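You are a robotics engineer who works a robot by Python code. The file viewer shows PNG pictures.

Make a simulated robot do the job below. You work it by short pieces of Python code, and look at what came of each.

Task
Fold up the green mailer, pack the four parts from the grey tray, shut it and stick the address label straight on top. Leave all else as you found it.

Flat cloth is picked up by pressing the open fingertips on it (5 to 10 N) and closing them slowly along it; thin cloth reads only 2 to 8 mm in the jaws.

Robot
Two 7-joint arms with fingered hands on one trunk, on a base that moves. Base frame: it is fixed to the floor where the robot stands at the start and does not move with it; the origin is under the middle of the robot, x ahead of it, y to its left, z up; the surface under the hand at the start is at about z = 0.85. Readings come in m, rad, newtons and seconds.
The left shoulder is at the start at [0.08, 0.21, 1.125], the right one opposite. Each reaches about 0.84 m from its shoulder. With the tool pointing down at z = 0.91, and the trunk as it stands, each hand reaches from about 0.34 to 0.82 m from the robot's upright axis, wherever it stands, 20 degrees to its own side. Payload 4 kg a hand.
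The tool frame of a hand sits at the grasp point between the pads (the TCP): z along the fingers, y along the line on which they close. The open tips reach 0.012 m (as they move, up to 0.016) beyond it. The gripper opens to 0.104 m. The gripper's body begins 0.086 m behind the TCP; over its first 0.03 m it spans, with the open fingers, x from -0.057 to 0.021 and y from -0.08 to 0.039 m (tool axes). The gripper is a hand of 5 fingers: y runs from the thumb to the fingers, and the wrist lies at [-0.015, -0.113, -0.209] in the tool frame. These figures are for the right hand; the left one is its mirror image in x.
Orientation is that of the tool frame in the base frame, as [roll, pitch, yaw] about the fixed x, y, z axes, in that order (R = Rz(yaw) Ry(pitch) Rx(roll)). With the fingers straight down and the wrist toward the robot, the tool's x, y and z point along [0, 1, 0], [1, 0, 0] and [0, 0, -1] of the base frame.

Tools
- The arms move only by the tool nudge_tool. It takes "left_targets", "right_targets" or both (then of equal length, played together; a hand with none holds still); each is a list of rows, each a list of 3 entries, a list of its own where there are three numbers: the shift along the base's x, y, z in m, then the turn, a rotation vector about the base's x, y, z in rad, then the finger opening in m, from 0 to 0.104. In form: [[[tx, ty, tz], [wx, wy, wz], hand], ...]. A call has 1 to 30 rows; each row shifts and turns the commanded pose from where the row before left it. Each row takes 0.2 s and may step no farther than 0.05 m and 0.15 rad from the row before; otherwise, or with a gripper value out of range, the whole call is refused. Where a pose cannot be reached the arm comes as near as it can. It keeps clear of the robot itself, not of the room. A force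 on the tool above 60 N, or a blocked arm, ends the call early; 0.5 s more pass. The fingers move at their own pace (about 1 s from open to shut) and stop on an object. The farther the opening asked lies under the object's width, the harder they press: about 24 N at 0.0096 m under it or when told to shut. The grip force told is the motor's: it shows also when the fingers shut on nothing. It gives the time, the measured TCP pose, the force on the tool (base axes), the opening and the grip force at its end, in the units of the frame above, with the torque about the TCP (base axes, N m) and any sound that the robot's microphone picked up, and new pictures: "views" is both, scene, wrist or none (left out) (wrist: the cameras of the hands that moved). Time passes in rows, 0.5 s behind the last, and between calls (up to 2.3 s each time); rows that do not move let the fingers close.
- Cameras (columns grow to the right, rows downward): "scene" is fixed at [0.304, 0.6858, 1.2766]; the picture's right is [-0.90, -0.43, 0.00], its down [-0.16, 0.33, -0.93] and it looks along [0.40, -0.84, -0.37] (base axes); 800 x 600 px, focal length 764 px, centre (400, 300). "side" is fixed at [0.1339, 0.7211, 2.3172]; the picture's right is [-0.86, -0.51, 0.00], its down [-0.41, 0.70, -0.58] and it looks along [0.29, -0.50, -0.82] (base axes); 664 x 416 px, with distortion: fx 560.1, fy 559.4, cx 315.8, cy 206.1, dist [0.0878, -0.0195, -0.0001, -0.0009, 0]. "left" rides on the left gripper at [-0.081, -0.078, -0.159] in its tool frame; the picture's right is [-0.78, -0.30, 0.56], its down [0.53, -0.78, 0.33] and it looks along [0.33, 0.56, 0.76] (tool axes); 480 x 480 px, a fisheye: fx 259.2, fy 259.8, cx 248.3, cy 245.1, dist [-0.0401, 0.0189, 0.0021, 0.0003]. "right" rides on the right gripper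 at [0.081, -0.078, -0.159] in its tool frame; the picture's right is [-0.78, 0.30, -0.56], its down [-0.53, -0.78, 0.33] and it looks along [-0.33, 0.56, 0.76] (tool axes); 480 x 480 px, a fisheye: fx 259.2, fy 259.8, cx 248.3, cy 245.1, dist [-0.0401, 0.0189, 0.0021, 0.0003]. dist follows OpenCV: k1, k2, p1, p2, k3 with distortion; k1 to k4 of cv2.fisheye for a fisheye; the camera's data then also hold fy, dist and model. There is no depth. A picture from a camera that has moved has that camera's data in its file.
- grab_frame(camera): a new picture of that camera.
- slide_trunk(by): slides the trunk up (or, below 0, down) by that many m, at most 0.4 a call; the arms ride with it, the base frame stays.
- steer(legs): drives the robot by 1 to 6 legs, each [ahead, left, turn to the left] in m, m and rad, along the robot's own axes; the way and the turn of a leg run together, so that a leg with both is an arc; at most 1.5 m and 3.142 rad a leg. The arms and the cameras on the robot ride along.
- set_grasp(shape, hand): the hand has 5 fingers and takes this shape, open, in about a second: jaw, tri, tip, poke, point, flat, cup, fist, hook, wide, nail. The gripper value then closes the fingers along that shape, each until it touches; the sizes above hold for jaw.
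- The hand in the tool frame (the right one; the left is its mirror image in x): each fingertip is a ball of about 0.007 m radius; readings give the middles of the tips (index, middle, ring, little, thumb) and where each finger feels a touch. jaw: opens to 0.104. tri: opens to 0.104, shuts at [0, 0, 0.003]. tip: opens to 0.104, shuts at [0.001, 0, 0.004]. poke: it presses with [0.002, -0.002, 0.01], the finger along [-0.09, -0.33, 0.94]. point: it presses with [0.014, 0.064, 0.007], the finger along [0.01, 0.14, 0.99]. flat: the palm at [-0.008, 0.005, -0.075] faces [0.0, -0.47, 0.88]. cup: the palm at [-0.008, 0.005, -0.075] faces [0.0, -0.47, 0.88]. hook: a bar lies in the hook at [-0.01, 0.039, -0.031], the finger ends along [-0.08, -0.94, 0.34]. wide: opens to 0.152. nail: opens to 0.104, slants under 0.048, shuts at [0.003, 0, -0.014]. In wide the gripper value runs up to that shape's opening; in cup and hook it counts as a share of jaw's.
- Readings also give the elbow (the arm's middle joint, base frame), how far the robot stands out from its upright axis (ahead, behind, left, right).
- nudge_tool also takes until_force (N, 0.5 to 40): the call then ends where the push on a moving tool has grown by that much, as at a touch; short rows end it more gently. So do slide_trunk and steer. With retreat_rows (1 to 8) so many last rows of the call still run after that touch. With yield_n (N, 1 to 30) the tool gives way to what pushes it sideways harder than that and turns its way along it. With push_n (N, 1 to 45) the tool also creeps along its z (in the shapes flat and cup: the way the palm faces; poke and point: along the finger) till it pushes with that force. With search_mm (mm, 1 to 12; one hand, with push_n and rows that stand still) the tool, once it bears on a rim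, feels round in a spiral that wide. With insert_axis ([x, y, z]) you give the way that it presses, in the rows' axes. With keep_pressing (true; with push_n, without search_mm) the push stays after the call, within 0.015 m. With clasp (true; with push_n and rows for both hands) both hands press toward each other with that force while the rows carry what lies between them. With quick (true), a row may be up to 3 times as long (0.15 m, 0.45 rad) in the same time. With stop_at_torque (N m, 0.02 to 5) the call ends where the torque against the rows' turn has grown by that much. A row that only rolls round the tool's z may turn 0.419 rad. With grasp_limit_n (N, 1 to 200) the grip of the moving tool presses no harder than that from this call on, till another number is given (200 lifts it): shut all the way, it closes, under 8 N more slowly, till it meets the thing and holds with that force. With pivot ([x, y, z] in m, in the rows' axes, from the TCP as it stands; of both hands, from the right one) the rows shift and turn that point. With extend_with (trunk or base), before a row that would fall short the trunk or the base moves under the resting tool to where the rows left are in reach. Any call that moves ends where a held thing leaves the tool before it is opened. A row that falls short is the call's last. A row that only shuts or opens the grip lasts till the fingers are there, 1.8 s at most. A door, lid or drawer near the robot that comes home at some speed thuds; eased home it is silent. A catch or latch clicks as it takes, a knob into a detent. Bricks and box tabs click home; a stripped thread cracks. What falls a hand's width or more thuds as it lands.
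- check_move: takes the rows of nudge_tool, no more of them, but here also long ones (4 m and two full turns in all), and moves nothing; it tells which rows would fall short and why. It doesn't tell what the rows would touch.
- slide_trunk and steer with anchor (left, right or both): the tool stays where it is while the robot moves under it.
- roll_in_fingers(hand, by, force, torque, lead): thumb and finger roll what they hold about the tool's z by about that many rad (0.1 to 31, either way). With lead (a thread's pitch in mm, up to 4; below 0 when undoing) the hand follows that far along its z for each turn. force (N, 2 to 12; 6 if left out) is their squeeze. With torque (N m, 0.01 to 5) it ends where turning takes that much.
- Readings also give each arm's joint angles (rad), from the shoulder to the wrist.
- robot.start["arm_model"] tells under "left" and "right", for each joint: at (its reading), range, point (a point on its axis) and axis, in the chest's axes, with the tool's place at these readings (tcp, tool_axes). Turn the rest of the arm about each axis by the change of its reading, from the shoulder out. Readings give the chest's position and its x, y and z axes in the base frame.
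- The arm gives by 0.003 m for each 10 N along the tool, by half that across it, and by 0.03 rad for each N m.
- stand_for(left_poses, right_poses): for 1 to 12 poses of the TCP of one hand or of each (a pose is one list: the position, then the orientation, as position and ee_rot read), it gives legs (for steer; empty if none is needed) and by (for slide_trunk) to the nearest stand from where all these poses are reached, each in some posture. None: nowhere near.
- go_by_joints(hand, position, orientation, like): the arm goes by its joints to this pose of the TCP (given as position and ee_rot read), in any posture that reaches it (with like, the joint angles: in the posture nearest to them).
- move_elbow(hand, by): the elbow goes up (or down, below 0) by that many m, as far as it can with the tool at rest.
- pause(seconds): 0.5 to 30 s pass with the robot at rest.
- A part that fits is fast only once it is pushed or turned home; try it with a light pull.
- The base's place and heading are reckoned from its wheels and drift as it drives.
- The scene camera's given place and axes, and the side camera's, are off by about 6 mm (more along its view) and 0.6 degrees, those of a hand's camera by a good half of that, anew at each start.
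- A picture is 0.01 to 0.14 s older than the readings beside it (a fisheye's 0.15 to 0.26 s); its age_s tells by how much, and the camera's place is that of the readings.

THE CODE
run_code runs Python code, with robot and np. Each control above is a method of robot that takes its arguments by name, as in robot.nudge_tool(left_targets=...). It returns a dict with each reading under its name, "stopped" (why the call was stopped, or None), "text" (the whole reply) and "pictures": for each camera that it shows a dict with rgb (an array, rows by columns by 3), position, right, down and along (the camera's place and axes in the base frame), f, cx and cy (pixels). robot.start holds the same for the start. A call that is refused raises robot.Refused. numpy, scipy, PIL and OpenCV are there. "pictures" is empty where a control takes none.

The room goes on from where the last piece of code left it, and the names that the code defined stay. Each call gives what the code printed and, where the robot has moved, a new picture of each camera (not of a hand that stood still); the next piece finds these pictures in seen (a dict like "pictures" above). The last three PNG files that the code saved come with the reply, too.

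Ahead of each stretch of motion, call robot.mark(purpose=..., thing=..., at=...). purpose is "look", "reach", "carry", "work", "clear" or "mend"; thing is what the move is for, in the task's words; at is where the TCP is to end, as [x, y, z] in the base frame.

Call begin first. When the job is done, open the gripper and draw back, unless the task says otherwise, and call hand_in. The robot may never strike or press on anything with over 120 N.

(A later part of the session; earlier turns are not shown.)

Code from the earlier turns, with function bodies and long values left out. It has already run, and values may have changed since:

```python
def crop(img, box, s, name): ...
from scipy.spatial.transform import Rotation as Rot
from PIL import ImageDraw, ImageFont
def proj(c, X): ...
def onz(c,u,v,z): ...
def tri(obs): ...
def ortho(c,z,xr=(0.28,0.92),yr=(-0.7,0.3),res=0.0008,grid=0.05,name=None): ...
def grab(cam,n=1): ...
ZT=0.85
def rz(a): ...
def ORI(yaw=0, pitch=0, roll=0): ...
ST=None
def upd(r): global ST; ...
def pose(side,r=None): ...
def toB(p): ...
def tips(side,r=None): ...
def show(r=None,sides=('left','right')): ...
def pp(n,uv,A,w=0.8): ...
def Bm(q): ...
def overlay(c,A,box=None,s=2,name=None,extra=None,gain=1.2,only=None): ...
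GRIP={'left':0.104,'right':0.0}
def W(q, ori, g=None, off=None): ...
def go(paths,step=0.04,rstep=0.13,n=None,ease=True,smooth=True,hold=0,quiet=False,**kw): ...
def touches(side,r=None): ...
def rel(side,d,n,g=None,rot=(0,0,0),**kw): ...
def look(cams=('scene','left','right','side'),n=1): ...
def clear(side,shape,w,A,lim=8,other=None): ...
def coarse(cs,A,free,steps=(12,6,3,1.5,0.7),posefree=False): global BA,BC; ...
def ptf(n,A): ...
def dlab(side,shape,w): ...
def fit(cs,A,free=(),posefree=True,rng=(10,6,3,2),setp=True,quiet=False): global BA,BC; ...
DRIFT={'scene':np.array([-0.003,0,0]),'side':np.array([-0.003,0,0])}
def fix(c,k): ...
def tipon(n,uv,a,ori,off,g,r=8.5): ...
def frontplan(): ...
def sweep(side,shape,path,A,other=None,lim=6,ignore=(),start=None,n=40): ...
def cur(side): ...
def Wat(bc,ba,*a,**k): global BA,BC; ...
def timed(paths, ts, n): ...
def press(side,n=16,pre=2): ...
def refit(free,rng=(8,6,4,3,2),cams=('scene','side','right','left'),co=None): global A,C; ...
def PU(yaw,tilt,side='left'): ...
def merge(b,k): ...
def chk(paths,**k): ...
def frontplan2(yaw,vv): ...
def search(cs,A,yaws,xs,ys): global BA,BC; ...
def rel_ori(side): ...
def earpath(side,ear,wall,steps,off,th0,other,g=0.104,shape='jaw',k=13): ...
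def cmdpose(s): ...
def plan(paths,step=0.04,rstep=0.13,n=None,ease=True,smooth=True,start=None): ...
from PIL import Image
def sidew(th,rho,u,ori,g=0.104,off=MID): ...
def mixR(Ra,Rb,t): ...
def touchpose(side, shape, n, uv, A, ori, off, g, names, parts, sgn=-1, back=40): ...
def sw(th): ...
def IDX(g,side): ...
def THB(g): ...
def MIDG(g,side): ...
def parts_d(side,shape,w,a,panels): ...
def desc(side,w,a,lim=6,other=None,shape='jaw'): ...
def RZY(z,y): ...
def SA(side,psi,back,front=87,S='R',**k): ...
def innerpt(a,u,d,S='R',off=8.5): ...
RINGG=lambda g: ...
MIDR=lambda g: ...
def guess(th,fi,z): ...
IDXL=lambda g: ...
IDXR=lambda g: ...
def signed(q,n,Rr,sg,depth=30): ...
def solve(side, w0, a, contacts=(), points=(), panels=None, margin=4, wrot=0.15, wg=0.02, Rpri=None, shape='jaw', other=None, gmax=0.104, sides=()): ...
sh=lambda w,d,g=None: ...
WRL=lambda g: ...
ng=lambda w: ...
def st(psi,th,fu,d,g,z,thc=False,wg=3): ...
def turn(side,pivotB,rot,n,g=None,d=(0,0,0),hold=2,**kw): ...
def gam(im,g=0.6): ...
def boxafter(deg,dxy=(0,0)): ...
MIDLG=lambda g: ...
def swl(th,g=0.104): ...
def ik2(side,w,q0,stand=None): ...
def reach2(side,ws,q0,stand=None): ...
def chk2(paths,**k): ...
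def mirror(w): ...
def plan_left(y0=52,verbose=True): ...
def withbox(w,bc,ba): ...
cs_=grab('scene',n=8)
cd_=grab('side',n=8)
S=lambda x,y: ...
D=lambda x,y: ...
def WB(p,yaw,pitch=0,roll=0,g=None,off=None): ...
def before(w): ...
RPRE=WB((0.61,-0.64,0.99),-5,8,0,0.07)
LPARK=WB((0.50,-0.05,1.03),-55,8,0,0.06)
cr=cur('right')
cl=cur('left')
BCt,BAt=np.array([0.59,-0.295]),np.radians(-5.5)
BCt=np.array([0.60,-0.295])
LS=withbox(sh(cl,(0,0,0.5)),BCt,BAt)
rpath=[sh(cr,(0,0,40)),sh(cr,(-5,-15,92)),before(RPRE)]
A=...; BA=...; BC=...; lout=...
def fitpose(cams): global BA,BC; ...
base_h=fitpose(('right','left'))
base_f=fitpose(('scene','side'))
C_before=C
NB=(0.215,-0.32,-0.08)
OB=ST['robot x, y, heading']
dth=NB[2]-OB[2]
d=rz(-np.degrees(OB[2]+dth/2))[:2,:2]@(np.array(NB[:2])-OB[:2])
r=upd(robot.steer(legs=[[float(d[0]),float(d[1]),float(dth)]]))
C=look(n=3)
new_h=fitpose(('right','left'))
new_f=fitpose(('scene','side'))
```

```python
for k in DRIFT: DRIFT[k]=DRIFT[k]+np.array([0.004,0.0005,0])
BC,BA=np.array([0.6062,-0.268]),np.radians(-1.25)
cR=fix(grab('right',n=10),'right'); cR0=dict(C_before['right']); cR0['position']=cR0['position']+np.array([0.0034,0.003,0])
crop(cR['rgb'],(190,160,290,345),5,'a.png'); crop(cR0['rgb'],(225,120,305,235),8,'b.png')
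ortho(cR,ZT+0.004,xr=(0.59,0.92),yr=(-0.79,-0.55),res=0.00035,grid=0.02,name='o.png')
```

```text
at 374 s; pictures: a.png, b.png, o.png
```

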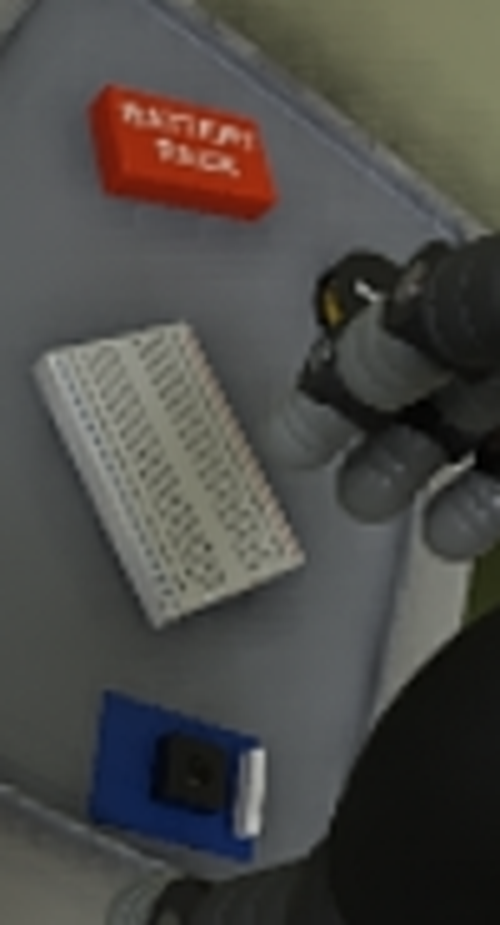

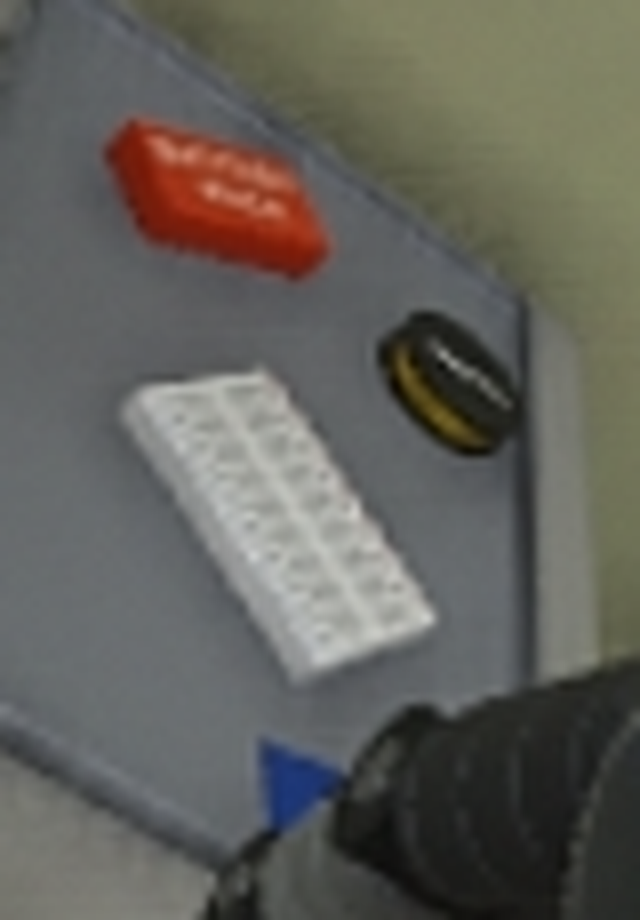

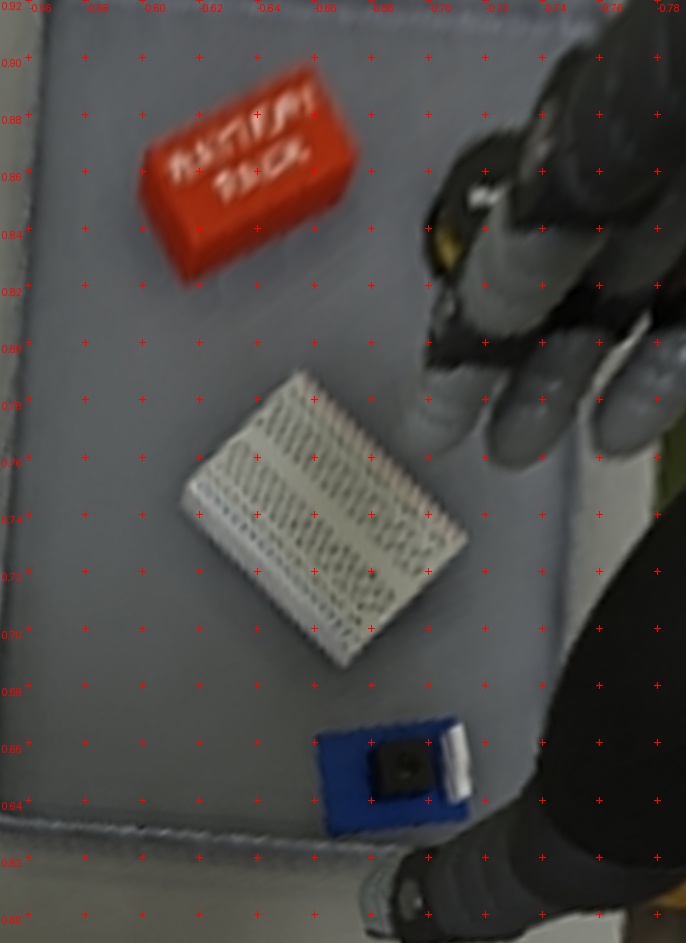

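```python
cS=fix(cs_,'scene'); cD=fix(cd_,'side')
Ra=lambda x,y:(cR,190+x/5-0.5,160+y/5-0.5); Rb_=lambda x,y:(cR0,225+x/8-0.5,120+y/8-0.5)
obs=dict(red_bl=[Ra(107,86),Rb_(133,120),S(290,208)],red_br=[Ra(256,110),Rb_(291,152),S(277,147)],red_fr=[Ra(277,192),Rb_(331,240),S(385,144)],red_fl=[Ra(119,170),Rb_(165,212),S(405,203)],red_fl_bot=[Ra(103,193),Rb_(146,240),S(405,238)],
 bb1=[Ra(188,320),Rb_(264,368),S(557,194)],bb2=[Ra(305,557),Rb_(440,616)],bb3=[Ra(168,617),Rb_(316,667)],bb4=[Ra(46,353),Rb_(138,385),S(630,238)],bb4bot=[Ra(32,371),Rb_(118,410),S(630,270)],
 pcb=[Ra(106,689),Rb_(260,738),D(672,412)],spool=[Rb_(465,368),S(475,118),D(393,180)])
PT={}
for n,o in obs.items():
    X,e=tri(o); PT[n]=X; print(n,np.round(X,4),e)
crop(cR['rgb'],(200,290,255,340),16,'a.png')
for z in (0.012,0.016):
    print(z,[np.round(onz(*Ra(*p),ZT+z),4) for p in ((172,735),(229,744),(225,812),(167,802))])
print([np.round(onz(*Ra(*p),ZT+0.0045),4) for p in ((106,689),(264,741),(252,862),(87,820))])
```

```text
red_bl [ 0.8555 -0.5978  0.8651] [array([ 0.1, -1. ]), array([-0.1,  0.7]), array([ 0.1, -0.2])]
red_br [ 0.8832 -0.6497  0.8699] [array([-0.3, -0.5]), array([-0.2,  0.8]), array([-0.2, -0.8])]
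red_fr [ 0.8514 -0.6657  0.8696] [array([-0.4, -0.7]), array([0.1, 0.7]), array([-0.1, -0.5])]
red_fl [ 0.8219 -0.6121  0.8658] [array([-0.1, -0.9]), array([0.3, 0.3]), array([0.3, 0.3])]
red_fl_bot [ 0.8222 -0.6135  0.8541] [array([ 0.1, -1. ]), array([0. , 0.4]), array([0.3, 0.2])]
bb1 [ 0.7848 -0.6499  0.8629] [array([-0.5, -1.2]), array([0.6, 0.5]), array([0.3, 0.3])]
bb2 [ 0.7218 -0.7027  0.869 ] [array([-0.6, -0.6]), array([0.4, 0.3])]
bb3 [ 0.6867 -0.6678  0.8629] [array([-0.6, -0.6]), array([0.4, 0.4])]
bb4 [ 0.7462 -0.6114  0.8633] [array([-0.2, -1.9]), array([0.4, 0.7]), array([0.6, 0.4])]
bb4bot [ 0.7463 -0.6123  0.8532] [array([-0.1, -1.9]), array([0.3, 0.9]), array([0.5, 0.2])]
pcb [ 0.6639 -0.6588  0.8563] [array([-0.1, -1.5]), array([1.2, 0.3]), array([0.1, 0.6])]
spool [ 0.8417 -0.721   0.8657] [array([0.3, 0.2]), array([-0.4, -0.5]), array([0. , 0.4])]
0.012 [array([ 0.6552, -0.6782,  0.862 ]), array([ 0.6598, -0.6953,  0.862 ]), array([ 0.641 , -0.6982,  0.862 ]), array([ 0.6371, -0.6809,  0.862 ])]
0.016 [array([ 0.6532, -0.6761,  0.866 ]), array([ 0.6577, -0.693 ,  0.866 ]), array([ 0.6392, -0.6958,  0.866 ]), array([ 0.6354, -0.6788,  0.866 ])]
[array([ 0.663 , -0.6603,  0.8545]), array([ 0.6691, -0.7105,  0.8545]), array([ 0.6336, -0.7138,  0.8545]), array([ 0.627 , -0.664 ,  0.8545])]
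at 374 s; pictures: a.png
```

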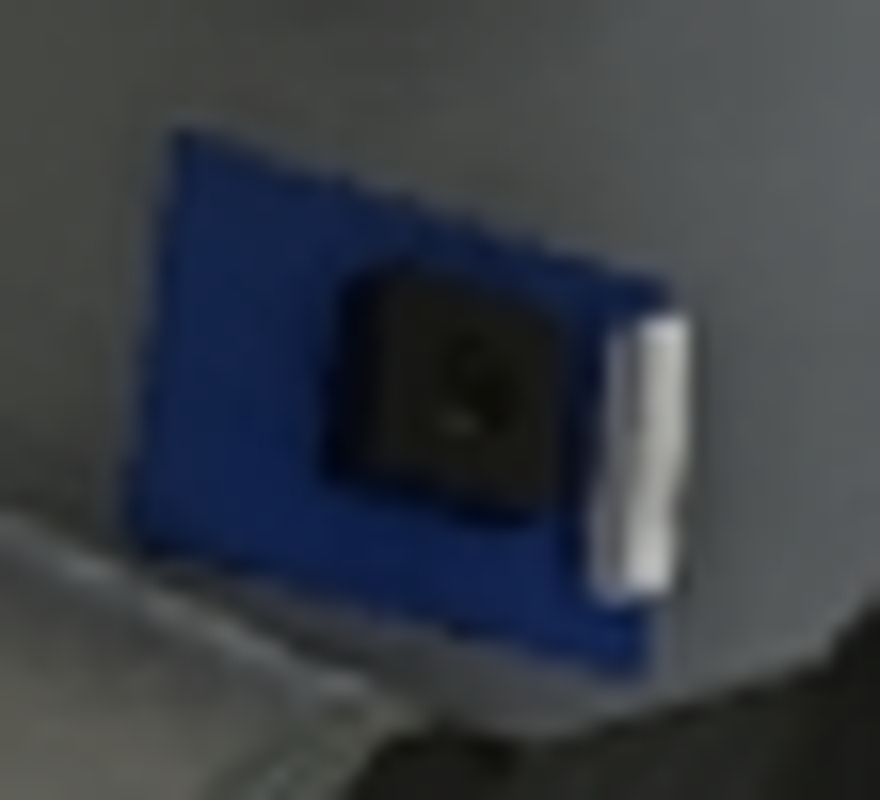

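```python
A.update(front=87,back=91,lid=-5.5,dustL=0,dustR=0,tuck=0)
def flappose(side,lam,e,s,d,psi,lead,g,a=None,back=0):
    S='L' if side=='left' else 'R'; sg=1 if side=='left' else -1; a=dict(a or A); a.update({'lid':lam-(a['back']-90),'dust'+S:e})
    q=pp('dust'+S,[(154+s,sg*(112+d))],a,1.0)[0]; a2=dict(a); a2['dust'+S]=e+lead; Rp,_=ptf('dust'+S,a2)
    sv,dv,nv=Rp[:,0],Rp[:,1]*sg,Rp[:,2]
    z=-dv*np.cos(np.radians(psi))-sv*np.sin(np.radians(psi))
    return W(q-z*back,RZY(z,-nv),g,np.array([0,0,0.003])),a
FL=[(-4,0,112,48,32,0),(-2,15,112,48,36,6),(3,38,112,48,44,0),(10,62,112,48,53,-8),(18,86,112,48,62,-16),(27,96,112,48,68,-22),(35,96,112,48,72,-22),(43,94,112,48,76,-22)]
for side in ('left','right'):
    ws=[flappose(side,*f,0.003) for f in FL]
    for (w,a),f in zip(ws,FL):
        a['dustL']=a['dustR']=f[1]; o='left' if side=='right' else 'right'
        print(f[:2],np.round(toB(w[0])*1e3),np.round(toB(w[0]+w[1]@np.array([0,-0.113,-0.209]))*1e3),clear(side,'jaw',w,a,7,(o,'jaw',flappose(o,*f,0.003)[0])))
    reach2(side,[w for w,a in ws],[-0.3,0.3,0.8,1.8,1,-1.2,-0.8])
LPK=flappose('left',*FL[0],0.05,back=60)[0]
print(chk2({'left':[LPK]})); print(chk2({'left':[LPK]+[flappose('left',*f,0.003)[0] for f in FL]}))
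```

```text
(-4, 0) [ 85. 163. 189.] [-20. 340. 307.] dustL:mid1 0; dustL:idx1 0; dustL:th2 0; dustL:ring1 1;
(-2, 15) [ 68. 161. 190.] [-94. 278. 319.] dustL:ring1 -1; dustL:mid1 -1; dustL:th2 0; dustL:idx1 0;
(3, 38) [ 41. 151. 188.] [-148.  200.  324.] dustL:mid1 -0; dustL:idx1 -0; dustL:th2 0; dustL:ring1 1;
(10, 62) [ 15. 135. 181.] [-180.  118.  316.] dustL:idx1 -1; dustL:th2 0; dustL:mid1 1; dustL:ring1 5;
(18, 86) [ -5. 116. 170.] [-186.   43.  305.] dustL:idx1 -2; dustL:th2 -0; dustL:mid1 2; dustL:th1 6; other:flange/flange 9;
(27, 96) [-18. 107. 156.] [-201.   20.  280.] other:flange/flange -38; dustL:idx1 -3; dustL:th2 -1; dustL:mid1 3; dustL:th1 5;
(35, 96) [-28. 107. 142.] [-218.   16.  251.] other:flange/flange -46; dustL:idx1 -3; dustL:th2 -1; dustL:mid1 3; dustL:th1 6;
(43, 94) [-36. 109. 127.] [-235.   17.  218.] other:flange/flange -43; dustL:idx1 -3; dustL:th2 -1; dustL:mid1 3; dustL:th1 6;
   e0.000 [ 0.6  0.3  0.1  1.6  1.1 -1.7  0. ] elbow [ 0.37 -0.08  1.03]
   e0.000 [ 0.5 -0.   0.1  2.   0.9 -1.4  0.2] elbow [ 0.29 -0.13  1.02]
   e0.000 [ 0.4 -0.3  0.   2.2  0.5 -1.   0.5] elbow [ 0.2  -0.15  1.04]
   e0.000 [ 0.4 -0.6 -0.4  2.3 -0.4 -0.7  1.1] elbow [ 0.13 -0.18  1.09]
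   e0.000 [ 0.4 -0.6 -0.7  2.2 -1.2 -1.   1.9] elbow [ 0.12 -0.16  1.09]
   e0.000 [ 0.2 -0.6 -0.7  2.1 -1.4 -1.1  2.2] elbow [ 0.12 -0.13  1.09]
   e0.000 [ 0.  -0.6 -0.6  2.1 -1.5 -1.1  2.4] elbow [ 0.12 -0.09  1.09]
   e0.000 [-0.2 -0.6 -0.5  2.  -1.6 -1.2  2.6] elbow [ 0.13 -0.06  1.09]
(-4, 0) [  85. -163.  189.] [ -20. -340.  307.] dustR:mid1 -0; dustR:idx1 0; dustR:th2 0; dustR:ring1 1;
(-2, 15) [  68. -161.  190.] [ -94. -278.  319.] dustR:ring1 -1; dustR:mid1 -1; dustR:th2 0; dustR:idx1 0;
(3, 38) [  41. -151.  188.] [-148. -200.  324.] dustR:mid1 -0; dustR:idx1 -0; dustR:th2 0; dustR:ring1 1;
(10, 62) [  15. -135.  181.] [-180. -118.  316.] dustR:idx1 -1; dustR:th2 0; dustR:mid1 1; dustR:ring1 5;
(18, 86) [  -5. -116.  170.] [-186.  -43.  305.] dustR:idx1 -2; dustR:th2 -0; dustR:mid1 2; dustR:th1 6; other:flange/flange 9;
(27, 96) [ -18. -107.  156.] [-201.  -20.  280.] other:flange/flange -38; dustR:idx1 -3; dustR:th2 -1; dustR:mid1 3; dustR:th1 5;
(35, 96) [ -28. -107.  142.] [-218.  -16.  251.] other:flange/flange -46; dustR:idx1 -3; dustR:th2 -1; dustR:mid1 3; dustR:th1 6;
(43, 94) [ -36. -109.  127.] [-235.  -17.  218.] other:flange/flange -43; dustR:idx1 -3; dustR:th2 -1; dustR:mid1 3; dustR:th1 6;
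   e0.000 [-0.3  0.2  0.5  1.7  0.9 -1.4  0.2] elbow [ 0.32 -0.51  1.02]
   e0.000 [-0.5 -0.1  0.4  2.   0.5 -1.   0.6] elbow [ 0.23 -0.54  1.02]
   e0.000 [-0.5 -0.2  0.1  2.2 -0.3 -1.   1.4] elbow [ 0.19 -0.57  1.03]
   e0.000 [-0.4 -0.2 -0.5  2.1 -0.9 -1.3  1.9] elbow [ 0.21 -0.56  1.03]
   e0.000 [-0.5  0.  -0.6  1.9 -1.1 -1.8  2.2] elbow [ 0.27 -0.55  1.02]
   e0.000 [-0.7  0.  -0.5  1.8 -1.1 -1.8  2.4] elbow [ 0.28 -0.54  1.02]
   e0.000 [-0.6 -0.  -0.6  1.7 -1.2 -1.8  2.5] elbow [ 0.27 -0.55  1.02]
   e0.000 [-0.2 -0.1 -1.   1.7 -1.3 -1.7  2.6] elbow [ 0.24 -0.55  1.02]
(13, 1, 'every row is in reach')
(28, 1, 'left hand would fall short: row 27, 28 (row 27: joint 3, 6 at its end (1 is at the shoulder); short by 0.019 m and 0.087 rad; another posture of the arm reaches the last pose; with extend_with the robot looks for a place from whic')
at 374 s; pictures: scene, side
```

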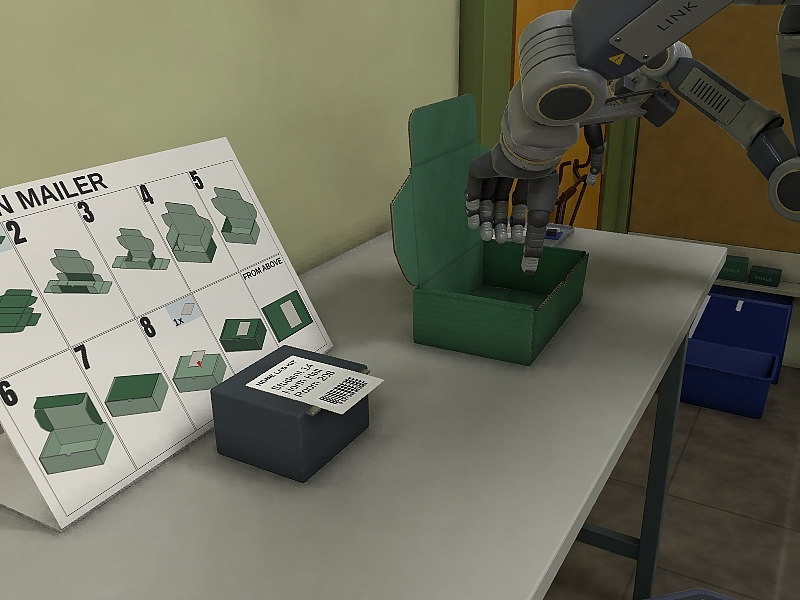

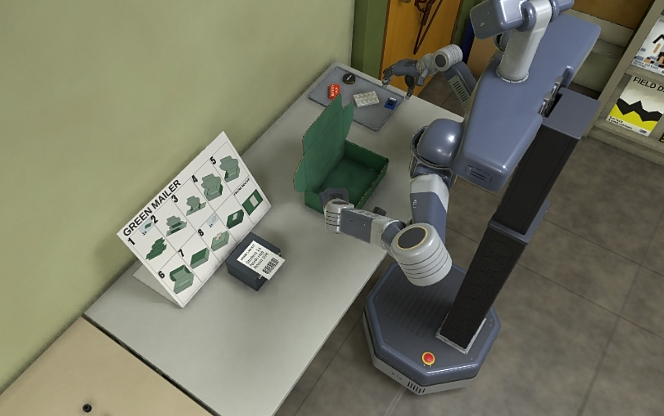

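```python
bb=np.array([onz(*Ra(*p),0.863) for p in ((188,320),(305,557),(168,617),(46,353))]); print(np.round(bb,4))
cb=bb.mean(0); sv=(bb[0]-bb[3])+(bb[1]-bb[2]); yb=np.degrees(np.arctan2(sv[1],sv[0])); print(cb,yb,np.linalg.norm(sv)/2,np.linalg.norm(bb[0]-bb[1]))
OFFG=np.array([-0.003,0,0])
HV=WB((cb[0],cb[1],0.915),yb,0,0,0.08,OFFG)
sweep('left','jaw',[LPK],A,lim=20); print(dlab('left','jaw',LPK))
print(chk2({'right':[HV],'left':[LPK]}))
robot.mark(purpose='reach',thing='breadboard in the grey tray',at=[float(cb[0]),float(cb[1]),0.866])
r=go({'right':[HV],'left':[LPK]},step=0.035)
cR=fix(grab('right',n=6),'right')
def drawpts(c,P,name,box=None,s=3,col=(255,255,0)):
    im=Image.fromarray(c['rgb']); box=box or (0,0,im.width,im.height); im=im.crop(box).resize((int((box[2]-box[0])*s),int((box[3]-box[1])*s)),Image.LANCZOS); d=ImageDraw.Draw(im)
    for poly in P:
        poly=np.array(poly); pts=np.concatenate([np.linspace(a,b,8) for a,b in zip(poly,np.roll(poly,-1,0))]); q=(proj(c,pts)+0.5-box[:2])*s
        d.line([tuple(x) for x in q],fill=col)
    im.save(name)
drawpts(cR,[bb],'a.png',(100,100,400,400),3)
```

```text
[[ 0.783  -0.6512  0.863 ]
 [ 0.7259 -0.7076  0.863 ]
 [ 0.6862 -0.6687  0.863 ]
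 [ 0.7436 -0.6127  0.863 ]]
[ 0.7347 -0.6601  0.863 ] -44.33641924304195 0.05535593410013499 0.08025676531716269
sweep left [('dustL:idx1', (17.0, 0.78))]
label 142
(13, 1, 'every row is in reach')
t 378.0 stopped None chest z 1.3215
right jaw tcpB [ 137.  -386.4   65.5] F [ 0.2 -0.5  0.5] gap 0.0808 grip 0.0 idx [ 176.2 -413.7   61.3] thumb [ 101.5 -354.4   62.5] q [-0.17  0.36  0.32  1.47 -0.44 -1.26  0.55]
left jaw tcpB [ 85.7 214.6 222.2] F [0.1 0.6 0.4] gap 0.0503 grip 0.0 idx [118.1 207.7 222.7] thumb [ 53.5 211.8 222.4] q [ 1.59  1.32 -1.83  1.54  2.46 -0.78 -0.19]
at 378 s; pictures: scene, right, left, side, a.png
```

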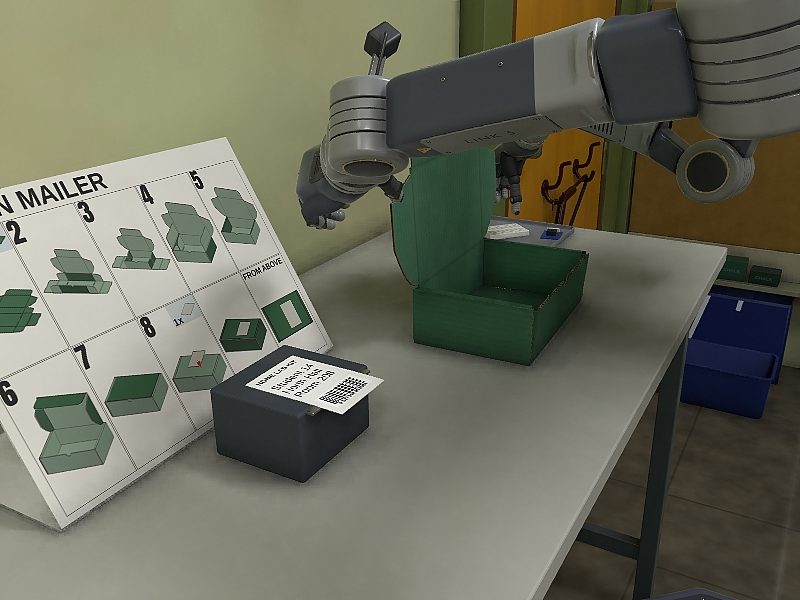

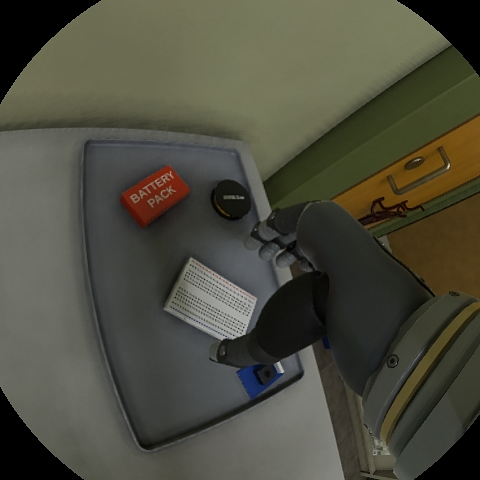

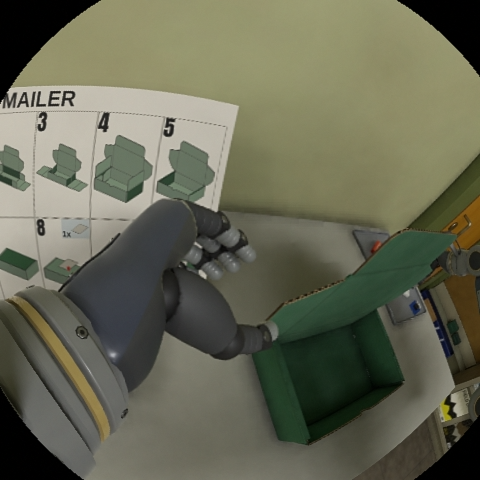

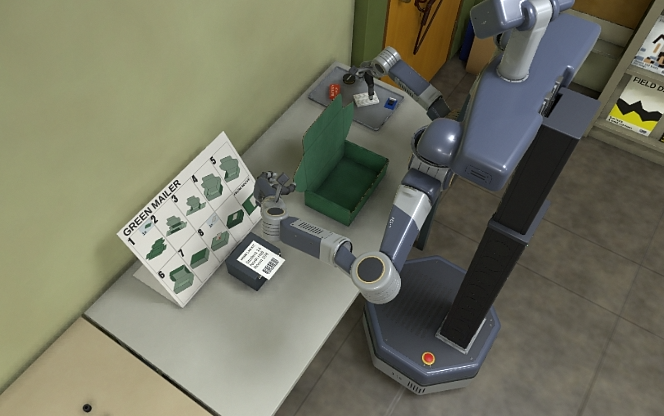

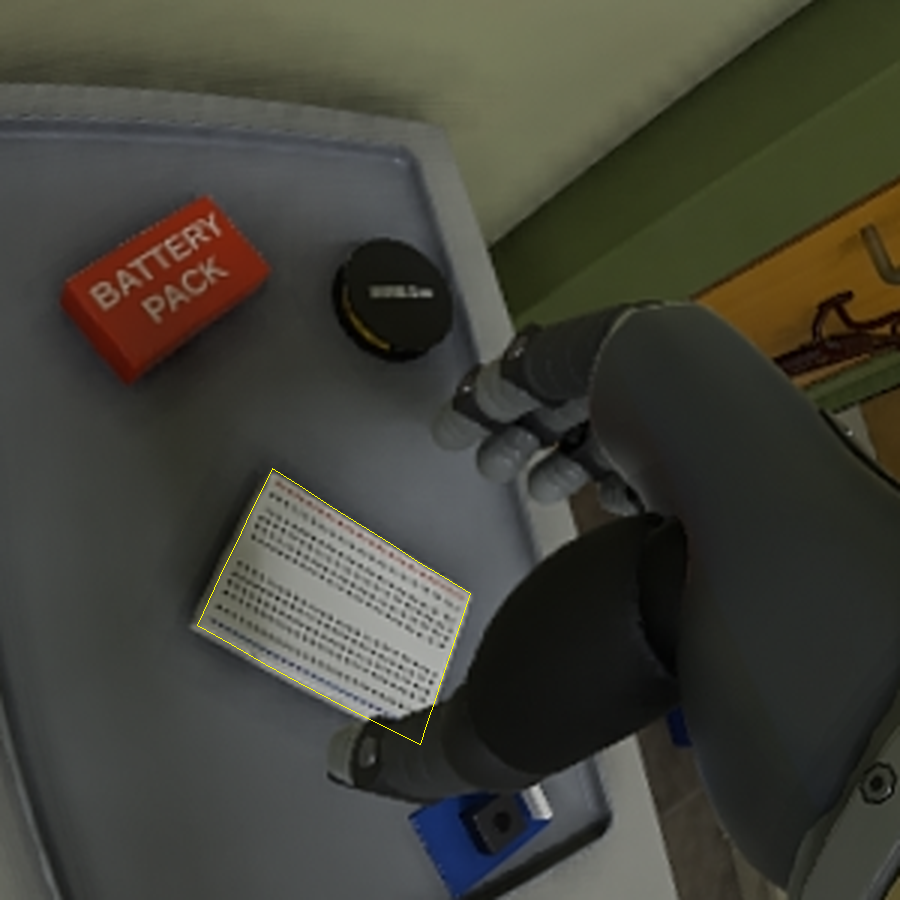

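```python
import inspect
cR=grab('right',2); cS=grab('scene',2); cD=grab('side',2)
crop(cR['rgb'],(0,0,480,480),2,'r.png'); crop(cS['rgb'],(0,0,800,600),1.3,'s.png'); crop(cD['rgb'],(150,50,550,350),2.6,'d.png')
show()
```

```text
t 378.0 stopped None chest z 1.3215
left jaw tcpB [ 85.7 214.6 222.2] F [0.1 0.6 0.4] gap 0.0503 grip 0.0 idx [118.1 207.7 222.7] thumb [ 53.5 211.8 222.4] q [ 1.59  1.32 -1.83  1.54  2.46 -0.78 -0.19]
right jaw tcpB [ 137.  -386.4   65.5] F [ 0.2 -0.5  0.5] gap 0.0808 grip 0.0 idx [ 176.2 -413.7   61.3] thumb [ 101.5 -354.4   62.5] q [-0.17  0.36  0.32  1.47 -0.44 -1.26  0.55]
at 378 s; pictures: r.png, s.png, d.png
```

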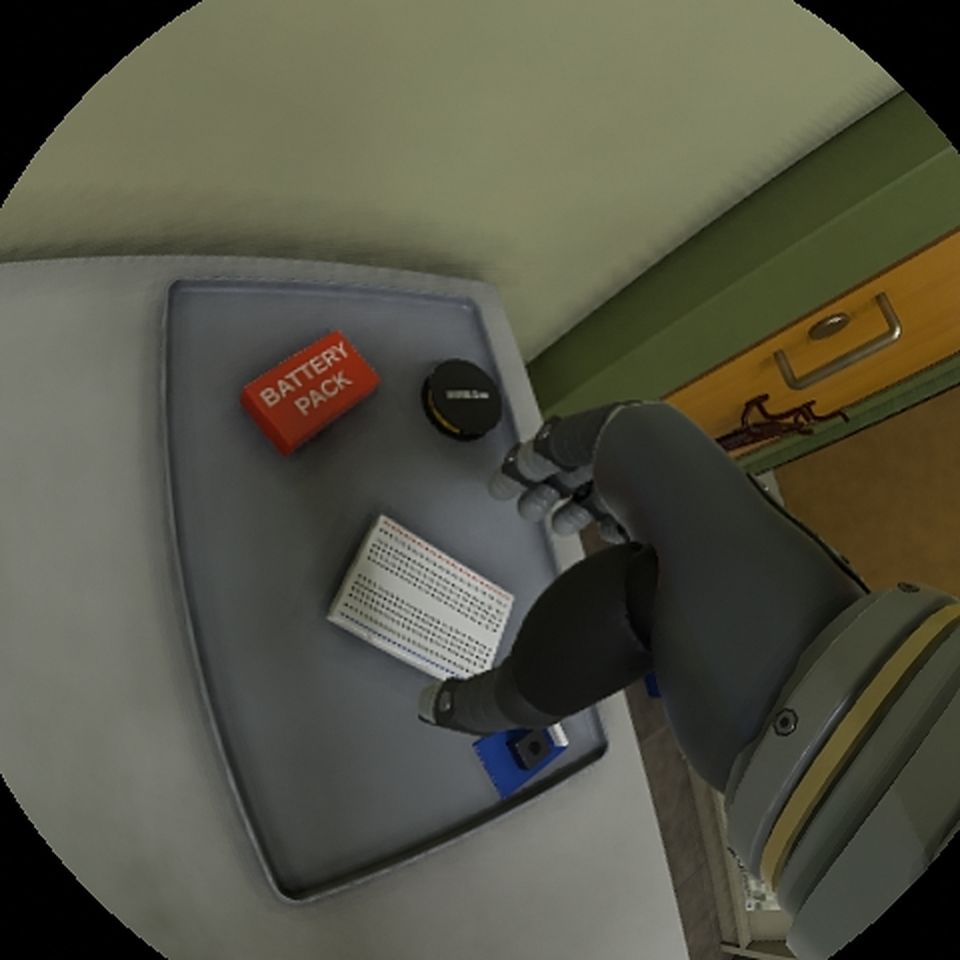

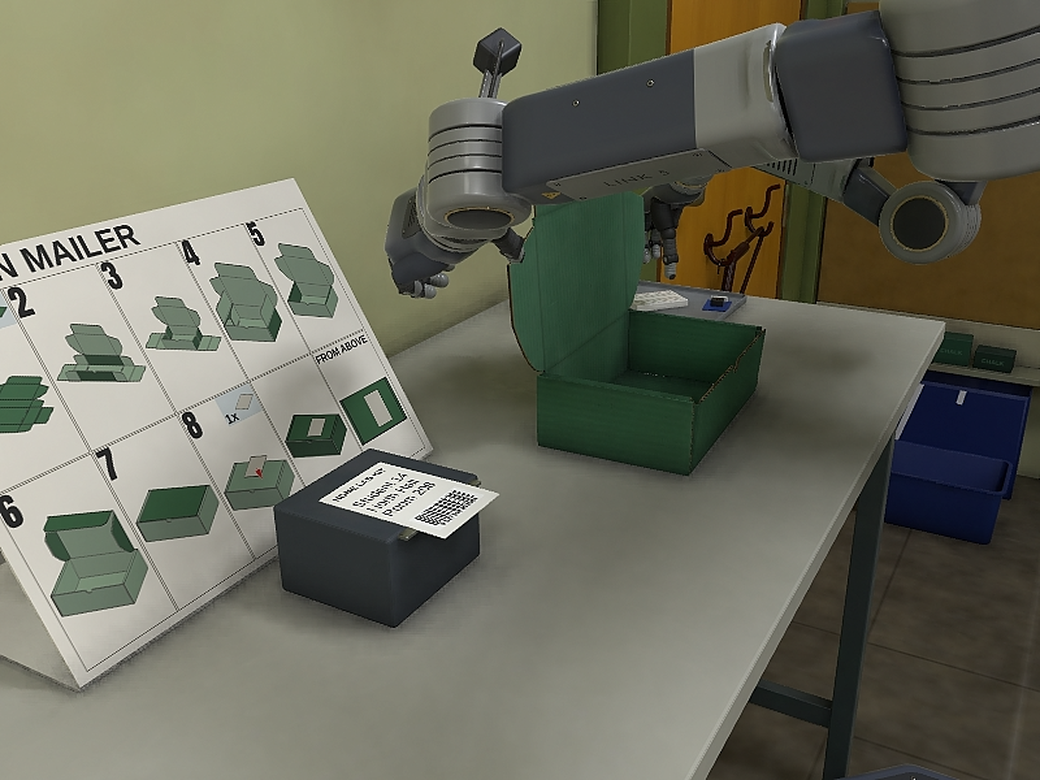

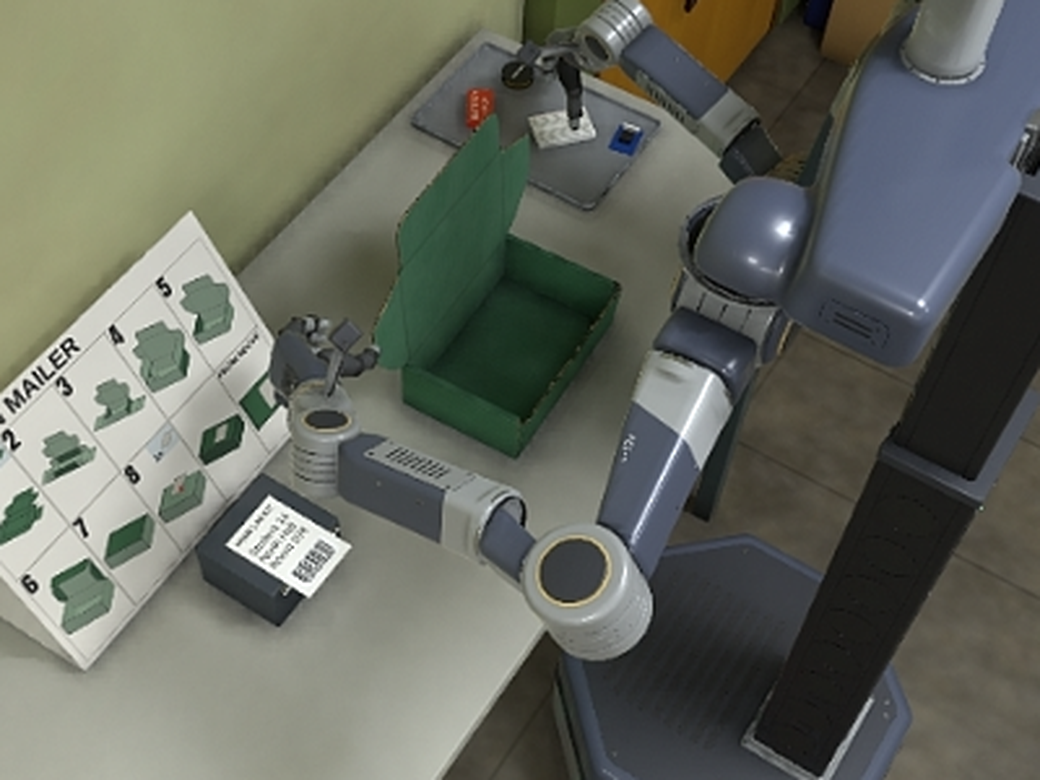

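```python
print(np.round(HV[0],4),np.round(pose('right')[0],4))
```

```text
[ 0.7368 -0.6579  0.915 ] [ 0.7347 -0.6573  0.9155]
at 378 s; pictures: none, as the robot has not moved
```

```python
for s in ['left','right']:
    p,Rm=pose(s); print(s,np.round((tips(s)-p)@Rm*1e3,1))
GB=WB((0.7347,-0.6601,0.8655),-44.3,0,0,0.075,OFFG)
g=0.055
PB=[ (GB[0]+[0,0,0.03],GB[1],0.0), WB((0.68,-0.60,0.955),-35,0,0,0.0,OFFG), W((-10,-200,125),(-15,0,0),0.0,OFFG), W((-5,-40,120),(0,0,0),0.0,OFFG), W((5,55,105),(0,0,0),0.0,OFFG), W((8,66,60),(0,0,0),0.0,OFFG), W((8,66,22),(0,0,0),0.0,OFFG)]
sweep('right','jaw',[(w[0],w[1],0.055) for w in PB],A,other=('left','jaw',cur('left')),lim=25,start=(GB[0],GB[1],0.055))
print(chk2({'right':[GB]+PB}))
for gg in (0.055,0.07,0.075): print(gg,clear('right','jaw',W((8,66,14),(0,0,0),gg,OFFG),A,20))
reach2('right',[GB]+PB,ST['right_joint angles'])
```

```text
left [[ -5.9  32.3   4.4]
 [ 11.8  33.    4.6]
 [ 26.8  33.3   1.2]
 [ 41.9  34.9 -11.9]
 [  0.1 -32.2   3.5]]
right [[  6.8  47.3   4.1]
 [-11.3  46.7   4.1]
 [-27.2  47.    0.2]
 [-43.1  48.2 -14.4]
 [ -0.8 -47.8   3.1]]
sweep right [('floor:mid1', (8.0, 1.0)), ('floor:idx1', (9.0, 1.0)), ('floor:th2', (9.0, 1.0)), ('table:mid1', (11.0, 0.03)), ('table:idx1', (11.0, 1.0)), ('table:th2', (12.0, 0.03)), ('floor:ring1', (12.0, 1.0)), ('table:ring1', (15.0, 0.03))]
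(20, 1, 'every row is in reach')
0.055 floor:mid1 0; floor:idx1 1; floor:th2 1; table:mid1 3; table:idx1 3; table:th2 4; floor:ring1 4; table:ring1 7; floor:th1 19; floor:lit1 20;
0.07 floor:mid1 0; floor:idx1 1; floor:th2 1; table:mid1 3; table:idx1 3; table:th2 4; floor:ring1 4; table:ring1 7; back:ring1 19; back:mid0 19; floor:th1 19; back:idx1 20; back:ring0 20; back:mid1 20; back:lit1 20;
0.075 floor:mid1 0; floor:idx1 1; floor:th2 1; table:mid1 3; table:idx1 3; table:th2 4; floor:ring1 4; table:ring1 7; back:ring1 16; back:idx1 17; back:mid1 17; back:lit1 17; back:mid0 18; back:ring0 19; floor:th1 19;
   e0.000 [-0.2  0.3  0.4  1.3 -0.5 -1.1  0.6] elbow [ 0.36 -0.52  1.03]
   e0.000 [-0.2  0.4  0.4  1.4 -0.5 -1.2  0.5] elbow [ 0.36 -0.51  1.04]
   e0.000 [-0.4  0.2  0.4  1.8 -0.4 -1.4  0.4] elbow [ 0.32 -0.51  1.03]
   e0.000 [-0.6 -0.   0.2  2.1 -0.4 -1.5  0.6] elbow [ 0.25 -0.55  1.02]
   e0.000 [-0.9  0.2 -0.   1.8 -0.5 -1.6  0.7] elbow [ 0.31 -0.5   1.02]
   e0.000 [-1.   0.4 -0.   1.5 -0.5 -1.5  0.9] elbow [ 0.34 -0.45  1.04]
   e0.000 [-1.   0.4 -0.1  1.4 -0.5 -1.4  1. ] elbow [ 0.34 -0.45  1.04]
   e0.000 [-0.9  0.4 -0.1  1.3 -0.5 -1.3  1.1] elbow [ 0.34 -0.46  1.04]
at 378 s; pictures: scene, side
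```

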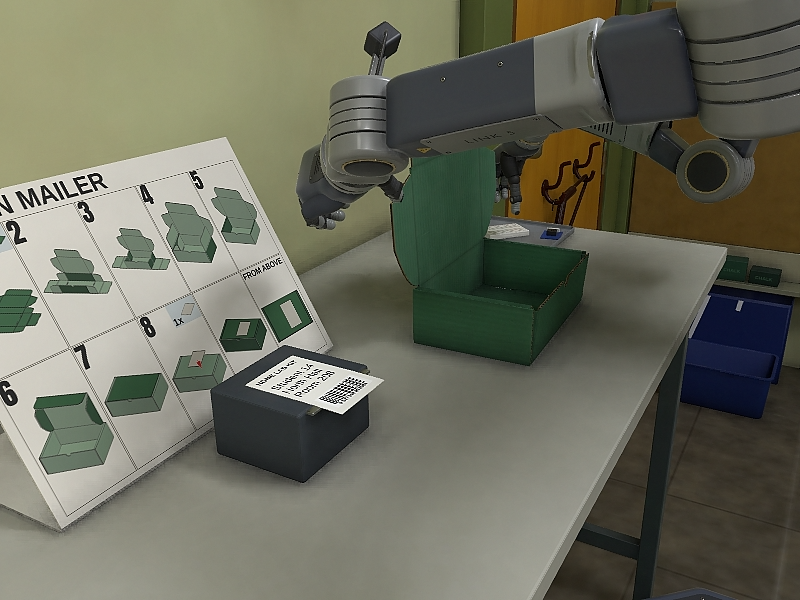

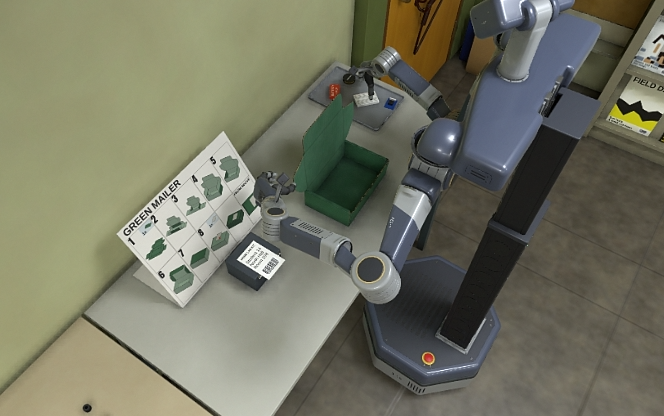

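```python
robot.mark(purpose='reach',thing='breadboard (part in the grey tray)',at=[float(x) for x in GB[0]])
r=go({'right':[(GB[0]+[0,0,0.007],GB[1],0.075)]},n=4,quiet=True)
r=rel('right',(0,0,-10),4,until_force=2.5)
print(pose('right')[0])
```

```text
t 380.6 stopped stopped in row 4 (right hand): the force on the tool changed by as much as was asked; the commanded pose now lies on the row's line, as far along as the tool got chest z 1.3215
right jaw tcpB [ 140.1 -387.9   16.2] F [-0.4 -0.1  1. ] gap 0.0768 grip 0.0 idx [ 176.6 -413.2   11.9] thumb [ 107.2 -356.    13.7] q [-0.16  0.33  0.32  1.33 -0.46 -1.1   0.62]
  > right_touch: [-, [-0.0083, 0.0449, 0.0122], -, -, -]
touch [None, [-0.0083, 0.0449, 0.0122], None, None, None]
touch in box mm [array([ 167.2, -424.7,    4. ])]
[ 0.7378 -0.6589  0.8662]
at 381 s; pictures: scene, right, side
```

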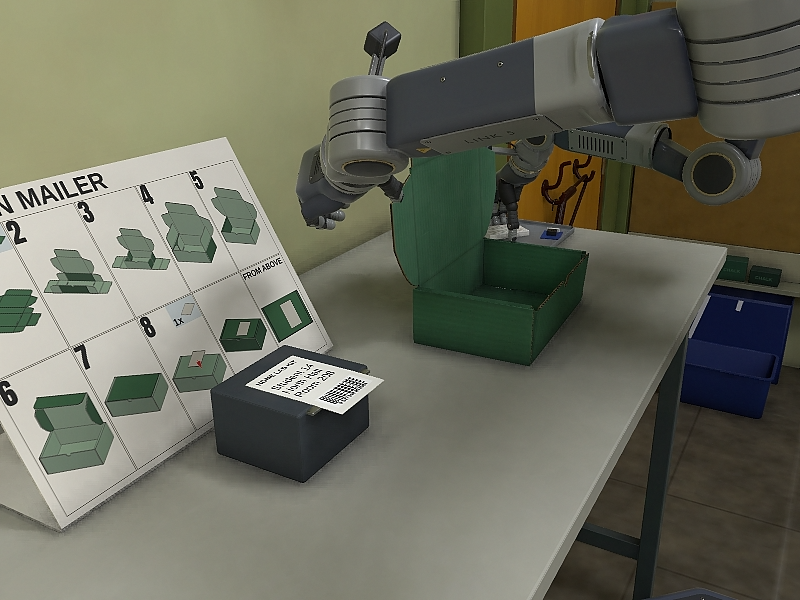

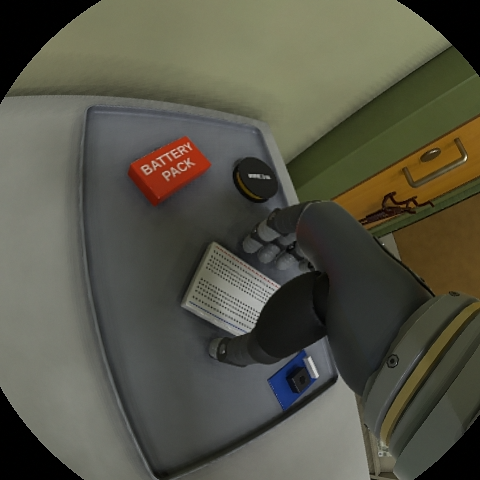

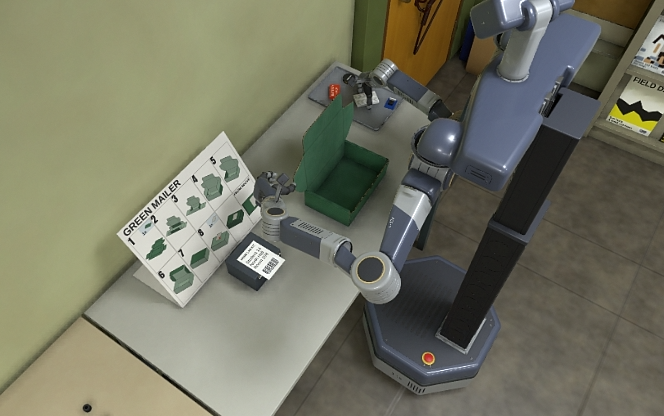

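```python
r=upd(robot.nudge_tool(right_targets=[[[0,0,0.0003],[0,0,0],0.06],[[0,0,0],[0,0,0],0.04],[[0,0,0],[0,0,0],0.04]],grasp_limit_n=12)); GRIP['right']=0.04
show(r,['right']); touches('right'); print(pose('right')[0])
```

```text
t 382.5 stopped None chest z 1.3215
right jaw tcpB [ 140.5 -387.6   16.3] F [-0.5  0.6 -0.8] gap 0.0494 grip 12.1 idx [ 167.9 -405.2   12.4] thumb [ 117.  -363.9   13.1] q [-0.16  0.33  0.32  1.33 -0.46 -1.1   0.62]
  > left_mean force: [0.12, 0.14, -0.17]
  > right_mean force: [-0.37, -0.12, 0.54]
  > right_touch: [[0.0062, 0.0271, 0.0037], [-0.0109, 0.0266, 0.0032], [-0.0274, 0.026, 0.0016], -, [0.0011, -0.0285, 0.0029]]
touch [[0.0062, 0.0271, 0.0037], [-0.0109, 0.0266, 0.0032], [-0.0274, 0.026, 0.0016], None, [0.0011, -0.0285, 0.0029]]
touch in box mm [array([ 164.5, -401.7,   12.7]), array([ 152.4, -413.8,   13.2]), array([ 140.7, -425.4,   14.8]), array([ 120.5, -367.3,   13.3])]
[ 0.7382 -0.6586  0.8663]
at 382 s; pictures: scene, right, side
```

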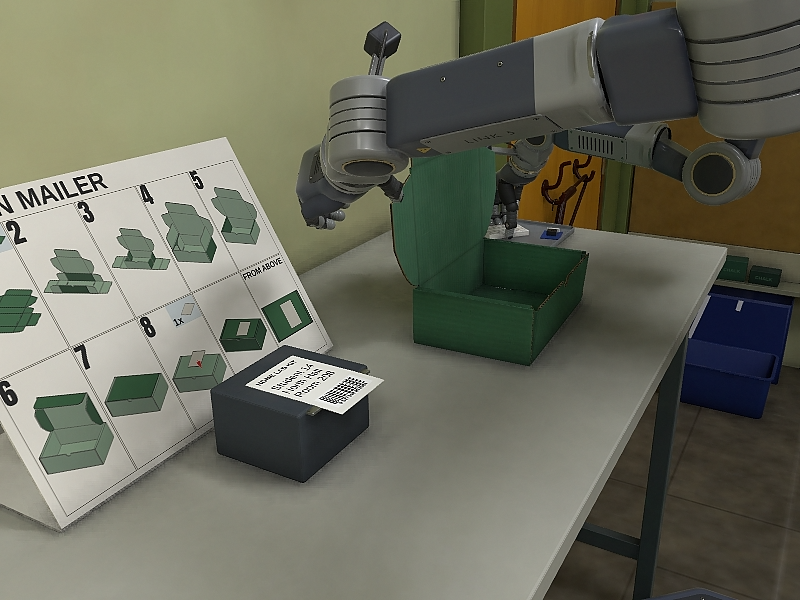

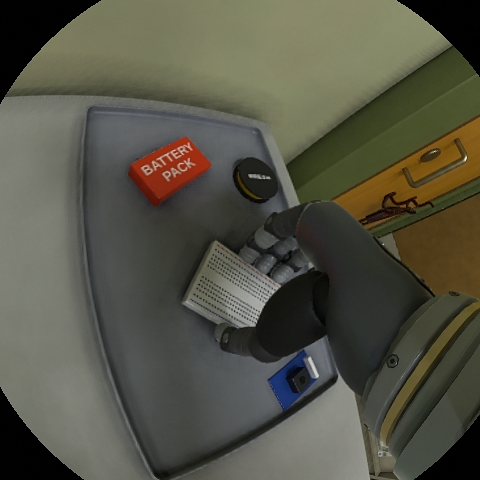

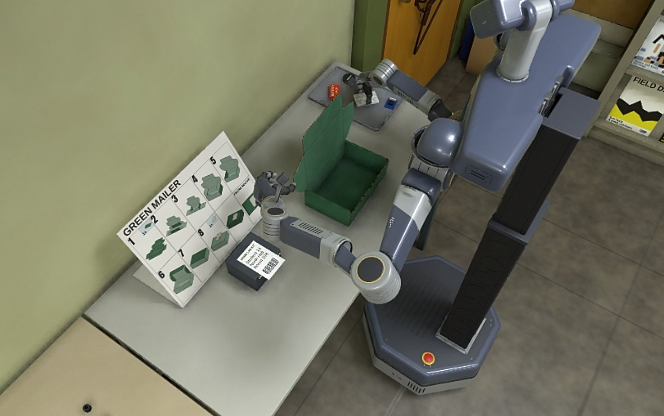

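```python
p0,R0_=pose('right')
PL1=W((8,64,15),(0,0,0),None,OFFG)
PB=[(p0+[0,0,0.03],R0_,None), WB((0.68,-0.60,0.955),-35,0,0,None,OFFG), W((-10,-200,125),(-15,0,0),None,OFFG), W((-5,-40,120),(0,0,0),None,OFFG), W((5,55,105),(0,0,0),None,OFFG), W((8,64,60),(0,0,0),None,OFFG), W((8,64,24),(0,0,0),None,OFFG)]
robot.mark(purpose='carry',thing='breadboard (part) into the green mailer',at=[float(x) for x in PL1[0]])
r=go({'right':PB},step=0.034); touches('right')
```

```text
t 387.4 stopped None chest z 1.3224
right jaw tcpB [ 7.8 66.6 23.5] F [-0.2  0.5 -0.1] gap 0.049 grip 12.3 idx [39.9 72.6 19.7] thumb [-25.3  66.5  20. ] q [-0.85  0.39 -0.27  1.28 -0.47 -1.34  1.1 ]
  > right_touch: [[0.0057, 0.0274, 0.0046], [-0.011, 0.0268, 0.0041], [-0.0264, 0.0271, 0.0025], -, [0.0, -0.0276, 0.0032]]
touch [[0.0057, 0.0274, 0.0046], [-0.011, 0.0268, 0.0041], [-0.0264, 0.0271, 0.0025], None, [0.0, -0.0276, 0.0032]]
touch in box mm [array([35.3, 72.3, 19. ]), array([34.7, 55.6, 19.5]), array([34.9, 40.2, 21. ]), array([-19.7,  66.6,  20.2])]
at 387 s; pictures: scene, right, side
```

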